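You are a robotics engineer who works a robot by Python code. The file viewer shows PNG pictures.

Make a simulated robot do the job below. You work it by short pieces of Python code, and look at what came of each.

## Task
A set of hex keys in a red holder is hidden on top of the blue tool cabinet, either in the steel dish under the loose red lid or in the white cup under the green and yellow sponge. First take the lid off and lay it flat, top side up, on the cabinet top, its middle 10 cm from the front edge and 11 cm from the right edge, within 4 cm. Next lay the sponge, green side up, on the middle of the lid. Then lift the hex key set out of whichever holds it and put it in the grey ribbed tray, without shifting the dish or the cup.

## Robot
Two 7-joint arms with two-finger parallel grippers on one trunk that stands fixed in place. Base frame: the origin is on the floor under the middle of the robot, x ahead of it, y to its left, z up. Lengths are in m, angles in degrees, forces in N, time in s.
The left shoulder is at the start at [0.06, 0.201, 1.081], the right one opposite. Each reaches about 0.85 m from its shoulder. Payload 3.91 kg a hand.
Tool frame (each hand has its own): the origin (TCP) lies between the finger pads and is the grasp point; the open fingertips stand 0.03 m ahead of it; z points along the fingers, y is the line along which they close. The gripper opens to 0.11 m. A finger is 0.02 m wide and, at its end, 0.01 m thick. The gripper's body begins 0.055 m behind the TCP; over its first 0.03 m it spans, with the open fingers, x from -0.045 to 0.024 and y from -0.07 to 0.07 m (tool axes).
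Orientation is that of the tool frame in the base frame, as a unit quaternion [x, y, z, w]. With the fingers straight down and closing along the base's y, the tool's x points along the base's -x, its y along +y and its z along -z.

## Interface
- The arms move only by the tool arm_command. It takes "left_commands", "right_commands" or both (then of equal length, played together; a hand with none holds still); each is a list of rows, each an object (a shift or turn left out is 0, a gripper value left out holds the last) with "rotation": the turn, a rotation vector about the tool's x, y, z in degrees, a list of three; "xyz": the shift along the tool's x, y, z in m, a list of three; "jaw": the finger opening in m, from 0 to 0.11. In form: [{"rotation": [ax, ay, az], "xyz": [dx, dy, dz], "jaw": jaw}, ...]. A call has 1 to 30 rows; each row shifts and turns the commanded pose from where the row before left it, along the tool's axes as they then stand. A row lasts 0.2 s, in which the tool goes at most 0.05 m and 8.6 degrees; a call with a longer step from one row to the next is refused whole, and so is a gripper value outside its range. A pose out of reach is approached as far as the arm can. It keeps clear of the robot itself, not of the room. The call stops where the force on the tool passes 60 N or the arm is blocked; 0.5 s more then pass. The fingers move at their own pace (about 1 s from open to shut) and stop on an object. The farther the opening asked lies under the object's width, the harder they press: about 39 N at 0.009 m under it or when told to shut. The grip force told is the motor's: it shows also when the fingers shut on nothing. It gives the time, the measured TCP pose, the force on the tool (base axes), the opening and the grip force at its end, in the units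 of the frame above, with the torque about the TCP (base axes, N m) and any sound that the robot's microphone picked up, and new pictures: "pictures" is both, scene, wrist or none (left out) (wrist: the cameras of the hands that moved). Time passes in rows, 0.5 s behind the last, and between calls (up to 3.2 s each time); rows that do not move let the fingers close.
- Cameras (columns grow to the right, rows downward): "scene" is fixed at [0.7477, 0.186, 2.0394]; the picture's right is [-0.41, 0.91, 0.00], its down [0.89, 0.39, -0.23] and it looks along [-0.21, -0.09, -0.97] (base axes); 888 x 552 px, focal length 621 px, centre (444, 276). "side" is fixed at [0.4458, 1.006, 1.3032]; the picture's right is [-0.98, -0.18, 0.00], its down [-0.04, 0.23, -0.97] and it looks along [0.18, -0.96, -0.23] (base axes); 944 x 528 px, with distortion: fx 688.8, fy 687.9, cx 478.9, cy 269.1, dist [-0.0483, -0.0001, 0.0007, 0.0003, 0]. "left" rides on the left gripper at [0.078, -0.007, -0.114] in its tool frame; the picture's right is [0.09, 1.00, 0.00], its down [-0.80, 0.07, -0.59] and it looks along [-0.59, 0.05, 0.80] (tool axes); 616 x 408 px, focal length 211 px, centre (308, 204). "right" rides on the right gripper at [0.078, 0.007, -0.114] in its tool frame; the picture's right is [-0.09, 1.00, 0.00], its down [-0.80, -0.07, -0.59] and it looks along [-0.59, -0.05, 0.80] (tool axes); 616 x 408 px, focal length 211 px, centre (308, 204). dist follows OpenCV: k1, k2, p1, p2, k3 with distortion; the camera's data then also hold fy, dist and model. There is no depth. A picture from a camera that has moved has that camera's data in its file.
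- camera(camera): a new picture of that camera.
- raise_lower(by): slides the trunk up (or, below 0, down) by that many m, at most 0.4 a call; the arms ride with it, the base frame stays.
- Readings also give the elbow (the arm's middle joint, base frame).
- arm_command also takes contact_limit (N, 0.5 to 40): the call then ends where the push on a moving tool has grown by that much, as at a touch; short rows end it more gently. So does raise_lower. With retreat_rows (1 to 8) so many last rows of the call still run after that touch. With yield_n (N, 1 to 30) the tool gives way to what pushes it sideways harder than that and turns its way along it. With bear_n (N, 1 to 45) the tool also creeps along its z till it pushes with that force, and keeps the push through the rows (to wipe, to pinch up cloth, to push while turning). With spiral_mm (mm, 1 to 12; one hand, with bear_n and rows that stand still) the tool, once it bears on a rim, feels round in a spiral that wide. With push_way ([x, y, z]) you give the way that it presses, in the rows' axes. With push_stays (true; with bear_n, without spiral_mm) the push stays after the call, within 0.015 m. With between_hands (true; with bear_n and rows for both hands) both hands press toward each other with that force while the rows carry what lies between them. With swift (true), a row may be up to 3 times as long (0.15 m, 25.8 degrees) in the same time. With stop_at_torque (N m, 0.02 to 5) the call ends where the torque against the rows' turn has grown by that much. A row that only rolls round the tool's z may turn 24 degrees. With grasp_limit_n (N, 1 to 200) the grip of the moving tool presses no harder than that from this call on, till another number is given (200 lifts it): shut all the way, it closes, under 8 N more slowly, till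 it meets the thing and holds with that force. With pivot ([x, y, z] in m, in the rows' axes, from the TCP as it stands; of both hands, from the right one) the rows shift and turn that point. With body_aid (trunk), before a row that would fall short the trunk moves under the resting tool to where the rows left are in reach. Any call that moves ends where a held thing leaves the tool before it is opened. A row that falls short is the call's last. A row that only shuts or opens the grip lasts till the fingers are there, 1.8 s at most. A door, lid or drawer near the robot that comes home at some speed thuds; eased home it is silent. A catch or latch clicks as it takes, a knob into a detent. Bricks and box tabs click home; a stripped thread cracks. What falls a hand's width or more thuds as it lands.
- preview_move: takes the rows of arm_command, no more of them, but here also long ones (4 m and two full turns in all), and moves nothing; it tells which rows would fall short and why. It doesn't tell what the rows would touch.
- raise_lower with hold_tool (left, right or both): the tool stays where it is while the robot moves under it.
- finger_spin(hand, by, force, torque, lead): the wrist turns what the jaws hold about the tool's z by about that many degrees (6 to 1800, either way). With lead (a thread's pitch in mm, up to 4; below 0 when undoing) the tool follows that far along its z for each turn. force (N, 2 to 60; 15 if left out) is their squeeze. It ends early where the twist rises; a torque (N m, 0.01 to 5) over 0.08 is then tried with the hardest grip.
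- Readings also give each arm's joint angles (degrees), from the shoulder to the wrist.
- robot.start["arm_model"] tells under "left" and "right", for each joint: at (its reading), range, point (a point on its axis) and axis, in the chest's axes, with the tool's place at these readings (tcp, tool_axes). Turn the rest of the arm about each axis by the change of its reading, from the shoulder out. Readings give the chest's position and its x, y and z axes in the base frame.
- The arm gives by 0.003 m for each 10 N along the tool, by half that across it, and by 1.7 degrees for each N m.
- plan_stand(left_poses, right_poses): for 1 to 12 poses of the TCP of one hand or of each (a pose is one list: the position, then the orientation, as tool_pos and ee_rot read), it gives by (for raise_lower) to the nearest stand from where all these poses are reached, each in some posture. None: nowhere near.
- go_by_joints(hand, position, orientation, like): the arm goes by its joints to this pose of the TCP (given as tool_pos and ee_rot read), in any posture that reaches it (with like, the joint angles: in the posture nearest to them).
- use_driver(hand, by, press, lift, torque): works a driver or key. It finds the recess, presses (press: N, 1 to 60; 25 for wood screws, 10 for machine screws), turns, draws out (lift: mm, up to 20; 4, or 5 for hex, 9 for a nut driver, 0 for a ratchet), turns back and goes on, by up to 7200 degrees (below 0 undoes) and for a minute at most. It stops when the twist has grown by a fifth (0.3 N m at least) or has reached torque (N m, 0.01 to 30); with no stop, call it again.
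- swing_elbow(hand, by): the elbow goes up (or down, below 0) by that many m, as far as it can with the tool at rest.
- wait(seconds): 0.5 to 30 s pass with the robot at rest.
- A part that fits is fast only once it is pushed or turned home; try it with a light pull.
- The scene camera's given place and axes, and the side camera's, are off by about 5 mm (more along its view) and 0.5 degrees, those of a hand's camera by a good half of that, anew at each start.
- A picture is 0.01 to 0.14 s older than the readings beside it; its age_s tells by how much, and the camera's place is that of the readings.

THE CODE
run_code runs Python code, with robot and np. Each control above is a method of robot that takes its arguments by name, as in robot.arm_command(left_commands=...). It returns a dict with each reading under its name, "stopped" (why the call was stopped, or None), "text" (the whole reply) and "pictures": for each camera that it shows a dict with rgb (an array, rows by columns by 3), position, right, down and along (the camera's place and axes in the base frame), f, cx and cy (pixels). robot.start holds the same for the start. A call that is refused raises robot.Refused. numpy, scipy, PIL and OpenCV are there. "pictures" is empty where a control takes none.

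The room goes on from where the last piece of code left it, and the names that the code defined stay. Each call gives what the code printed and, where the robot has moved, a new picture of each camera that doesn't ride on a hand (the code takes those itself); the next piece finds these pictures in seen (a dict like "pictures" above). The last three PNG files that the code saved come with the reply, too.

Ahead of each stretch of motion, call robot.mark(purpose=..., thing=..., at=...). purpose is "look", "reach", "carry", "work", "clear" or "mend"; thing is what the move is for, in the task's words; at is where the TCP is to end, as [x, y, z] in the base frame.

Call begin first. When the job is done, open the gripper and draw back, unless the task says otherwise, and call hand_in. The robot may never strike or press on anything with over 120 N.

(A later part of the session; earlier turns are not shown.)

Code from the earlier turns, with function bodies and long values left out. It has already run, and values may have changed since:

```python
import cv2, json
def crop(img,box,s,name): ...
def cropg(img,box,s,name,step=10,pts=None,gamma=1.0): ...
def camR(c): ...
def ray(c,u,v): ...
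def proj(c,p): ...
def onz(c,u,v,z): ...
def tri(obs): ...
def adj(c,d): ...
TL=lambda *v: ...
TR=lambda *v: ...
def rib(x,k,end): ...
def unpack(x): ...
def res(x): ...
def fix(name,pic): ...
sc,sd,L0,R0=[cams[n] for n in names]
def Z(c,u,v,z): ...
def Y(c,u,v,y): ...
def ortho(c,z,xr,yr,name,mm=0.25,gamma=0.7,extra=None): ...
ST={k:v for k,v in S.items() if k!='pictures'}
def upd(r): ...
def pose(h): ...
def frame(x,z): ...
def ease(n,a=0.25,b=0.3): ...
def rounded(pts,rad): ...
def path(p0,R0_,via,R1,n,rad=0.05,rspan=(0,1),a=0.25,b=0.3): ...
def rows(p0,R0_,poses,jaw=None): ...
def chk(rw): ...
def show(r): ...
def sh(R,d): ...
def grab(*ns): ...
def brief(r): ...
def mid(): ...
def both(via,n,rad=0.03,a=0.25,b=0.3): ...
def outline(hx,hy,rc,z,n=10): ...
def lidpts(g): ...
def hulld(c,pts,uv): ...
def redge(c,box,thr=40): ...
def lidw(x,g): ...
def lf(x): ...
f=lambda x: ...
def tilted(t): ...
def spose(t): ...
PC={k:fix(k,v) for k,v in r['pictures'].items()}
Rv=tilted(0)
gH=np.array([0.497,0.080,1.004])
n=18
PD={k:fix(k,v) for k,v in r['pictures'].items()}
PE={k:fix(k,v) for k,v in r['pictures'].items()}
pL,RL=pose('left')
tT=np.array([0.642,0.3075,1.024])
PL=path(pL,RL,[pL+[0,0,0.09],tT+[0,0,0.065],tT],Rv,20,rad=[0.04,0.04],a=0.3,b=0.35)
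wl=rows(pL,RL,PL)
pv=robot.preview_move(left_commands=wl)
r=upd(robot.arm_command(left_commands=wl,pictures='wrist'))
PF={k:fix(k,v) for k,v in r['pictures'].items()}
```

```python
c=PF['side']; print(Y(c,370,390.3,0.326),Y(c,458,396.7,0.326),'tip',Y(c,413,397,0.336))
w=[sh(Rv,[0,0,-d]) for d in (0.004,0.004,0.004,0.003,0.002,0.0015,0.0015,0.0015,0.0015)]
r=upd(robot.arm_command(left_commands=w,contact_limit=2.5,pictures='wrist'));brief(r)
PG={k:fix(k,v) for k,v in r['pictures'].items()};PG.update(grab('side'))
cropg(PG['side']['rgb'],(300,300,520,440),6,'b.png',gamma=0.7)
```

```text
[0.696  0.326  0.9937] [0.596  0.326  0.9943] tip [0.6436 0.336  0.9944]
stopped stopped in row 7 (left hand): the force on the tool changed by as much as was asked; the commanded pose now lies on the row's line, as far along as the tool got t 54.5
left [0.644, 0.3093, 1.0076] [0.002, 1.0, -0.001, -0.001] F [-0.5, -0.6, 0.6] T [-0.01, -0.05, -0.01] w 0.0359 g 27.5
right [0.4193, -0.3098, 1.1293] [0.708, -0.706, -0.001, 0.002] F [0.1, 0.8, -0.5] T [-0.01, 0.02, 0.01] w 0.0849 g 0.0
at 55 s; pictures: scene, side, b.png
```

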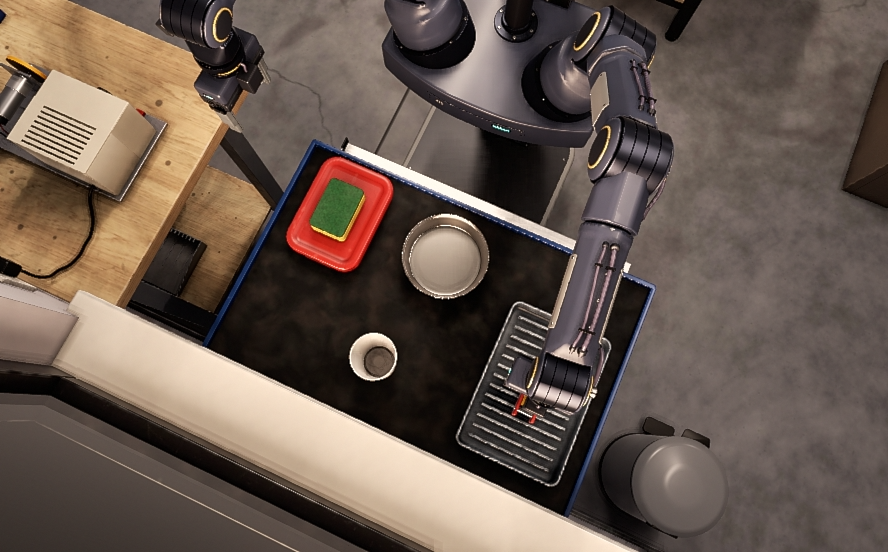

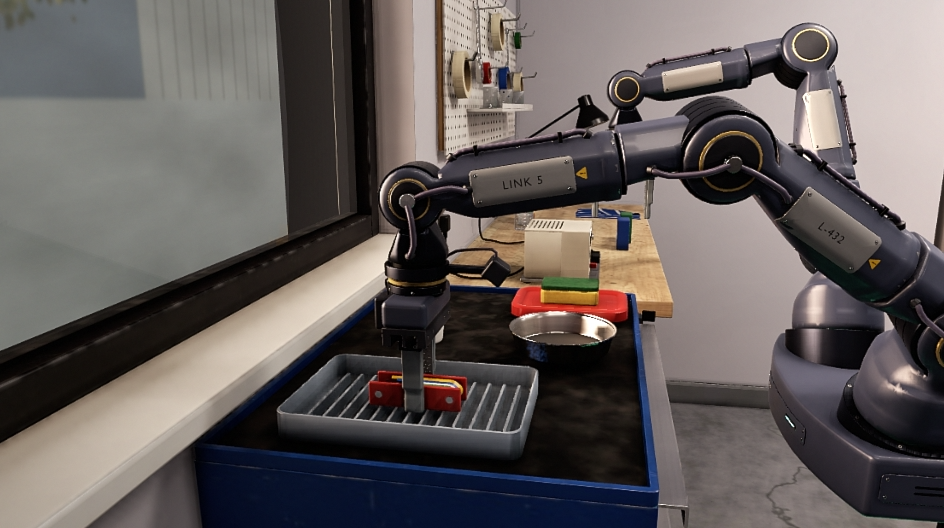

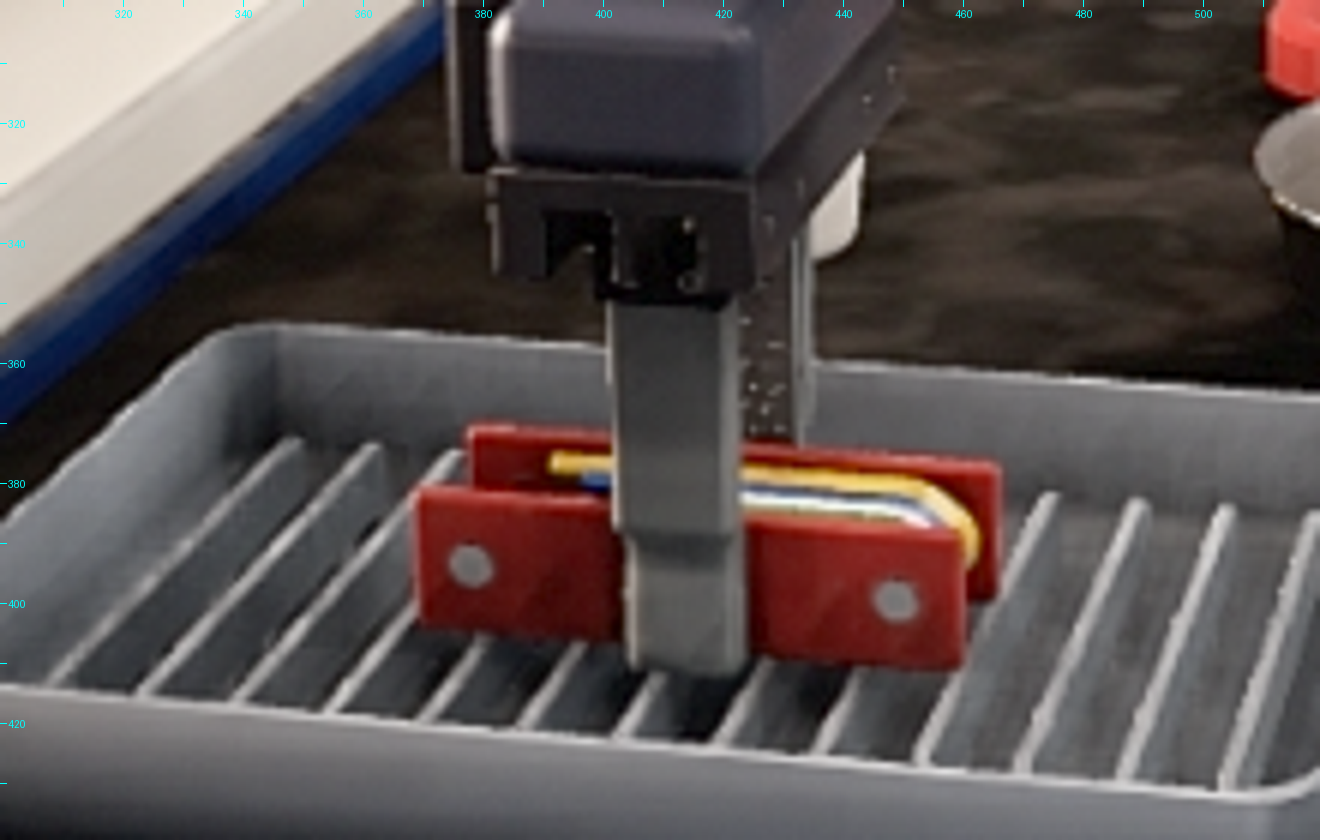

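```python
tE=np.array([0.45,0.30,1.17])
robot.mark(purpose='clear',thing='hex key set',at=[float(v) for v in tE])
r=upd(robot.arm_command(left_commands=[{'jaw':0.072}]));brief(r)
assert ST['left_gripper_width']>0.06
pL,RL=pose('left')
wl=rows(pL,RL,path(pL,RL,[pL+[0,0,0.10],tE],RL,13,rad=0.055,a=0.35,b=0.35)); print(chk(wl))
r=upd(robot.arm_command(left_commands=wl,pictures='wrist'));brief(r)
PH=grab('side','scene')
ortho(PH['scene'],0.985,(0.37,0.63),(-0.26,0.0),'a.png')
bl=np.clip(np.abs(PH['scene']['rgb'].astype(int)-PC['scene']['rgb'].astype(int))*2,0,255).astype(np.uint8)
cropg(bl,(270,130,670,500),3,'b.png',step=20)
cropg(PH['side']['rgb'],(260,240,680,480),3,'c.png',step=20,gamma=0.8)
c=PH['side']; a=c['rgb'].astype(float); b=sd['rgb'].astype(float)
for nm,(x0_,y0_,x1_,y1_) in {'cup':(395,295,452,350),'tray':(272,405,330,450)}.items():
    print(nm,cv2.phaseCorrelate(a[y0_:y1_,x0_:x1_].mean(2),b[y0_:y1_,x0_:x1_].mean(2)))
print('dish rim now',Z(PH['scene'],488.5,258,1.001),'at start',Z(sc,488.5,258,1.001))
```

```text
stopped None t 55.4
left [0.6429, 0.306, 1.0074] [0.0, 1.0, 0.0, -0.001] F [0.0, -0.3, 0.0] T [0.01, 0.0, 0.0] w 0.072 g 0.0
right [0.4193, -0.3097, 1.1294] [0.708, -0.706, -0.001, 0.002] F [0.4, -0.2, 0.3] T [0.01, -0.05, -0.01] w 0.0849 g 0.0
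(np.float64(0.0297), np.float64(0.0), 13)
stopped None t 58.2
left [0.4511, 0.3028, 1.1705] [0.0, 1.0, 0.0, 0.0] F [-0.3, -0.5, 1.1] T [-0.03, -0.01, 0.01] w 0.072 g 0.1
right [0.4192, -0.3097, 1.1294] [0.708, -0.706, -0.001, 0.002] F [0.1, 0.1, -0.3] T [-0.03, -0.01, -0.02] w 0.0849 g 0.1
cup ((0.025594978938212165, -0.033326037513081275), 1.0053465756397721)
tray ((0.020537490449481055, 0.45828182785051297), 0.9658960216690028)
dish rim now [0.4745 0.1488 1.001 ] at start [0.4745 0.1488 1.001 ]
at 58 s; pictures: scene, side, a.png, b.png, c.png
```

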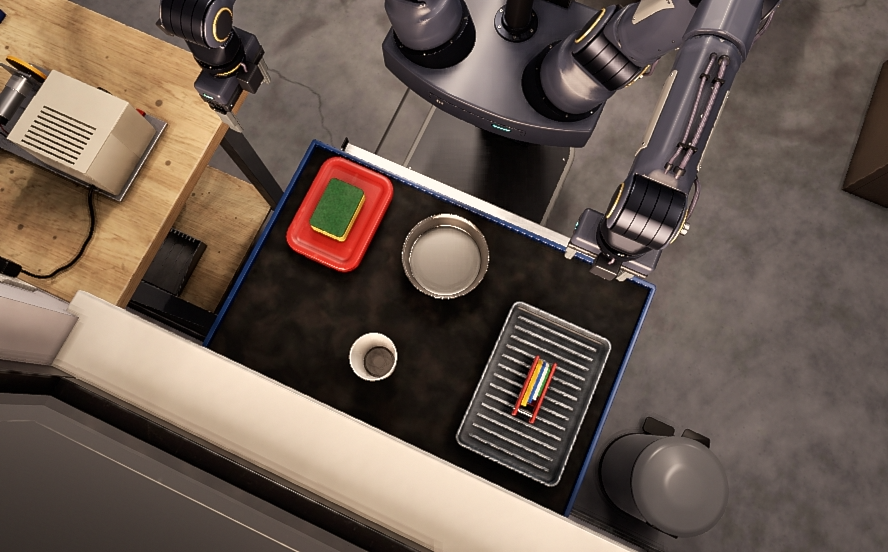

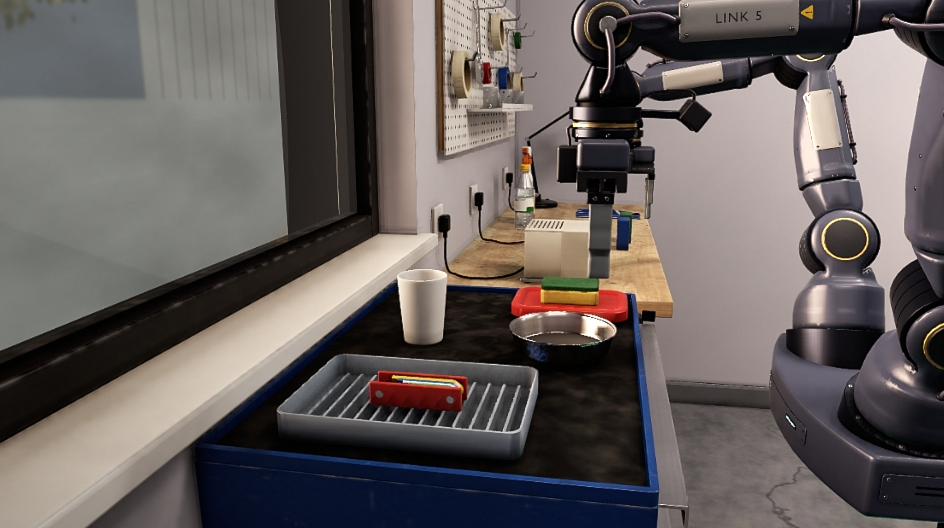

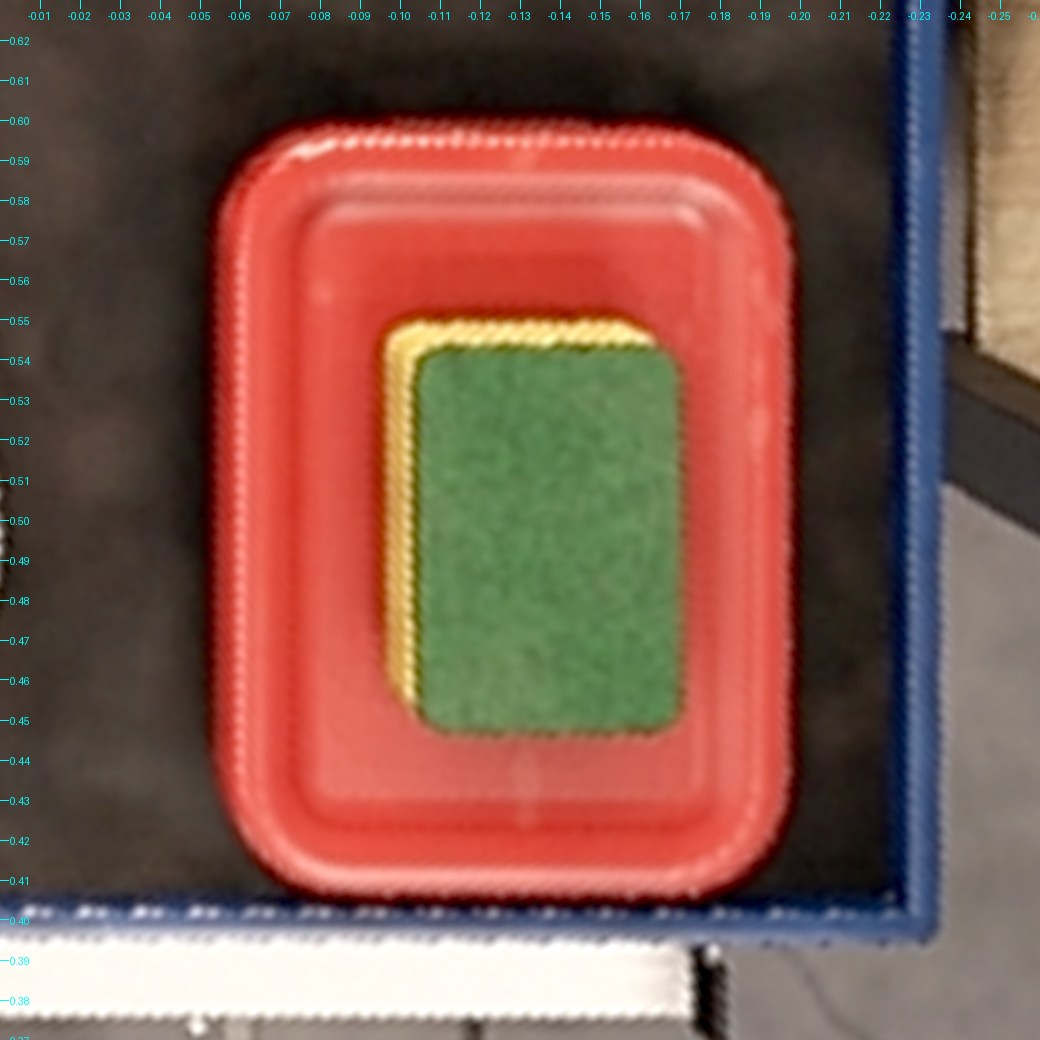

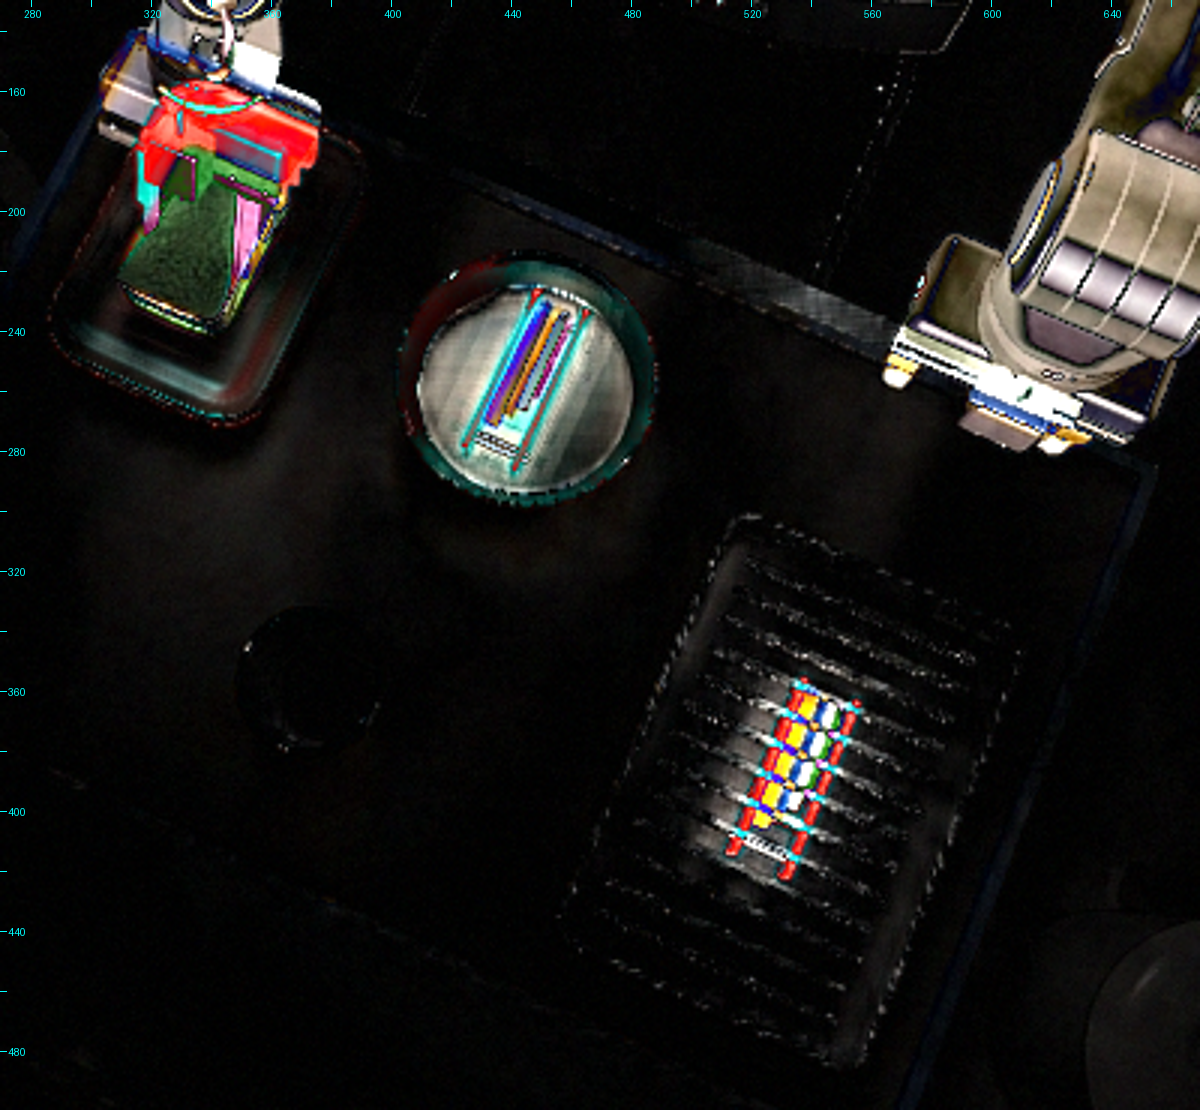

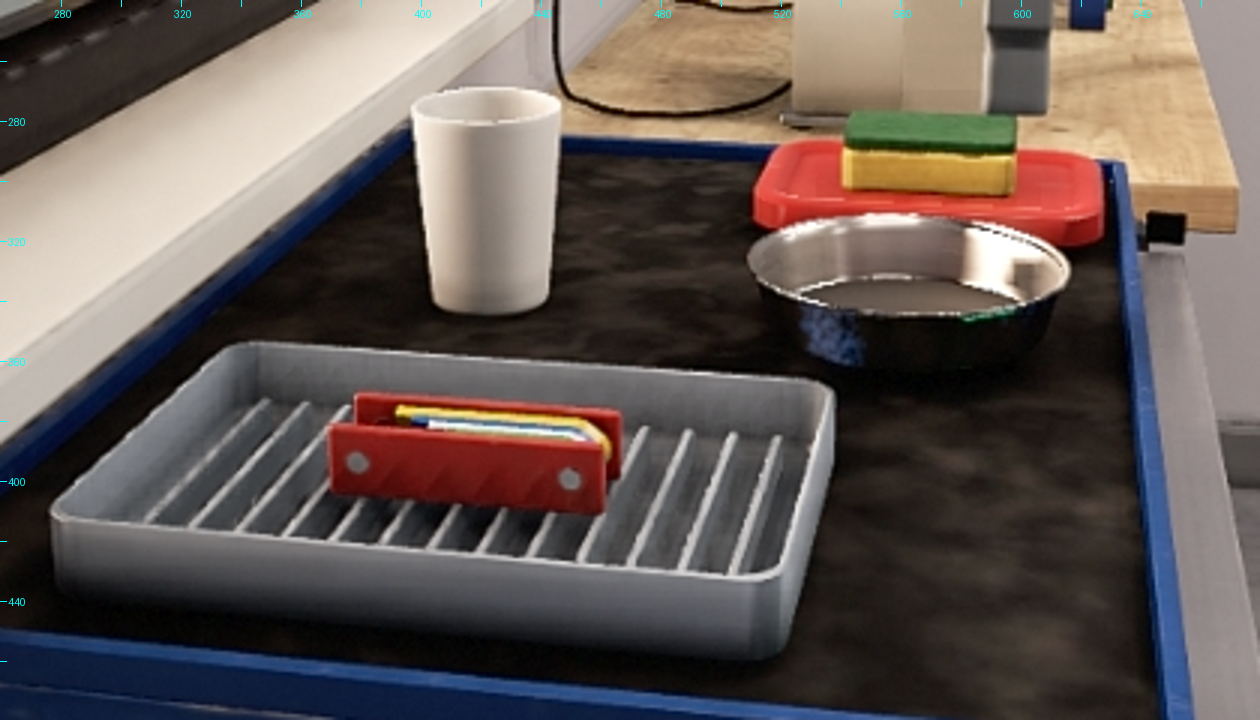

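Request:
hand_in()

```text
Handed in.
```

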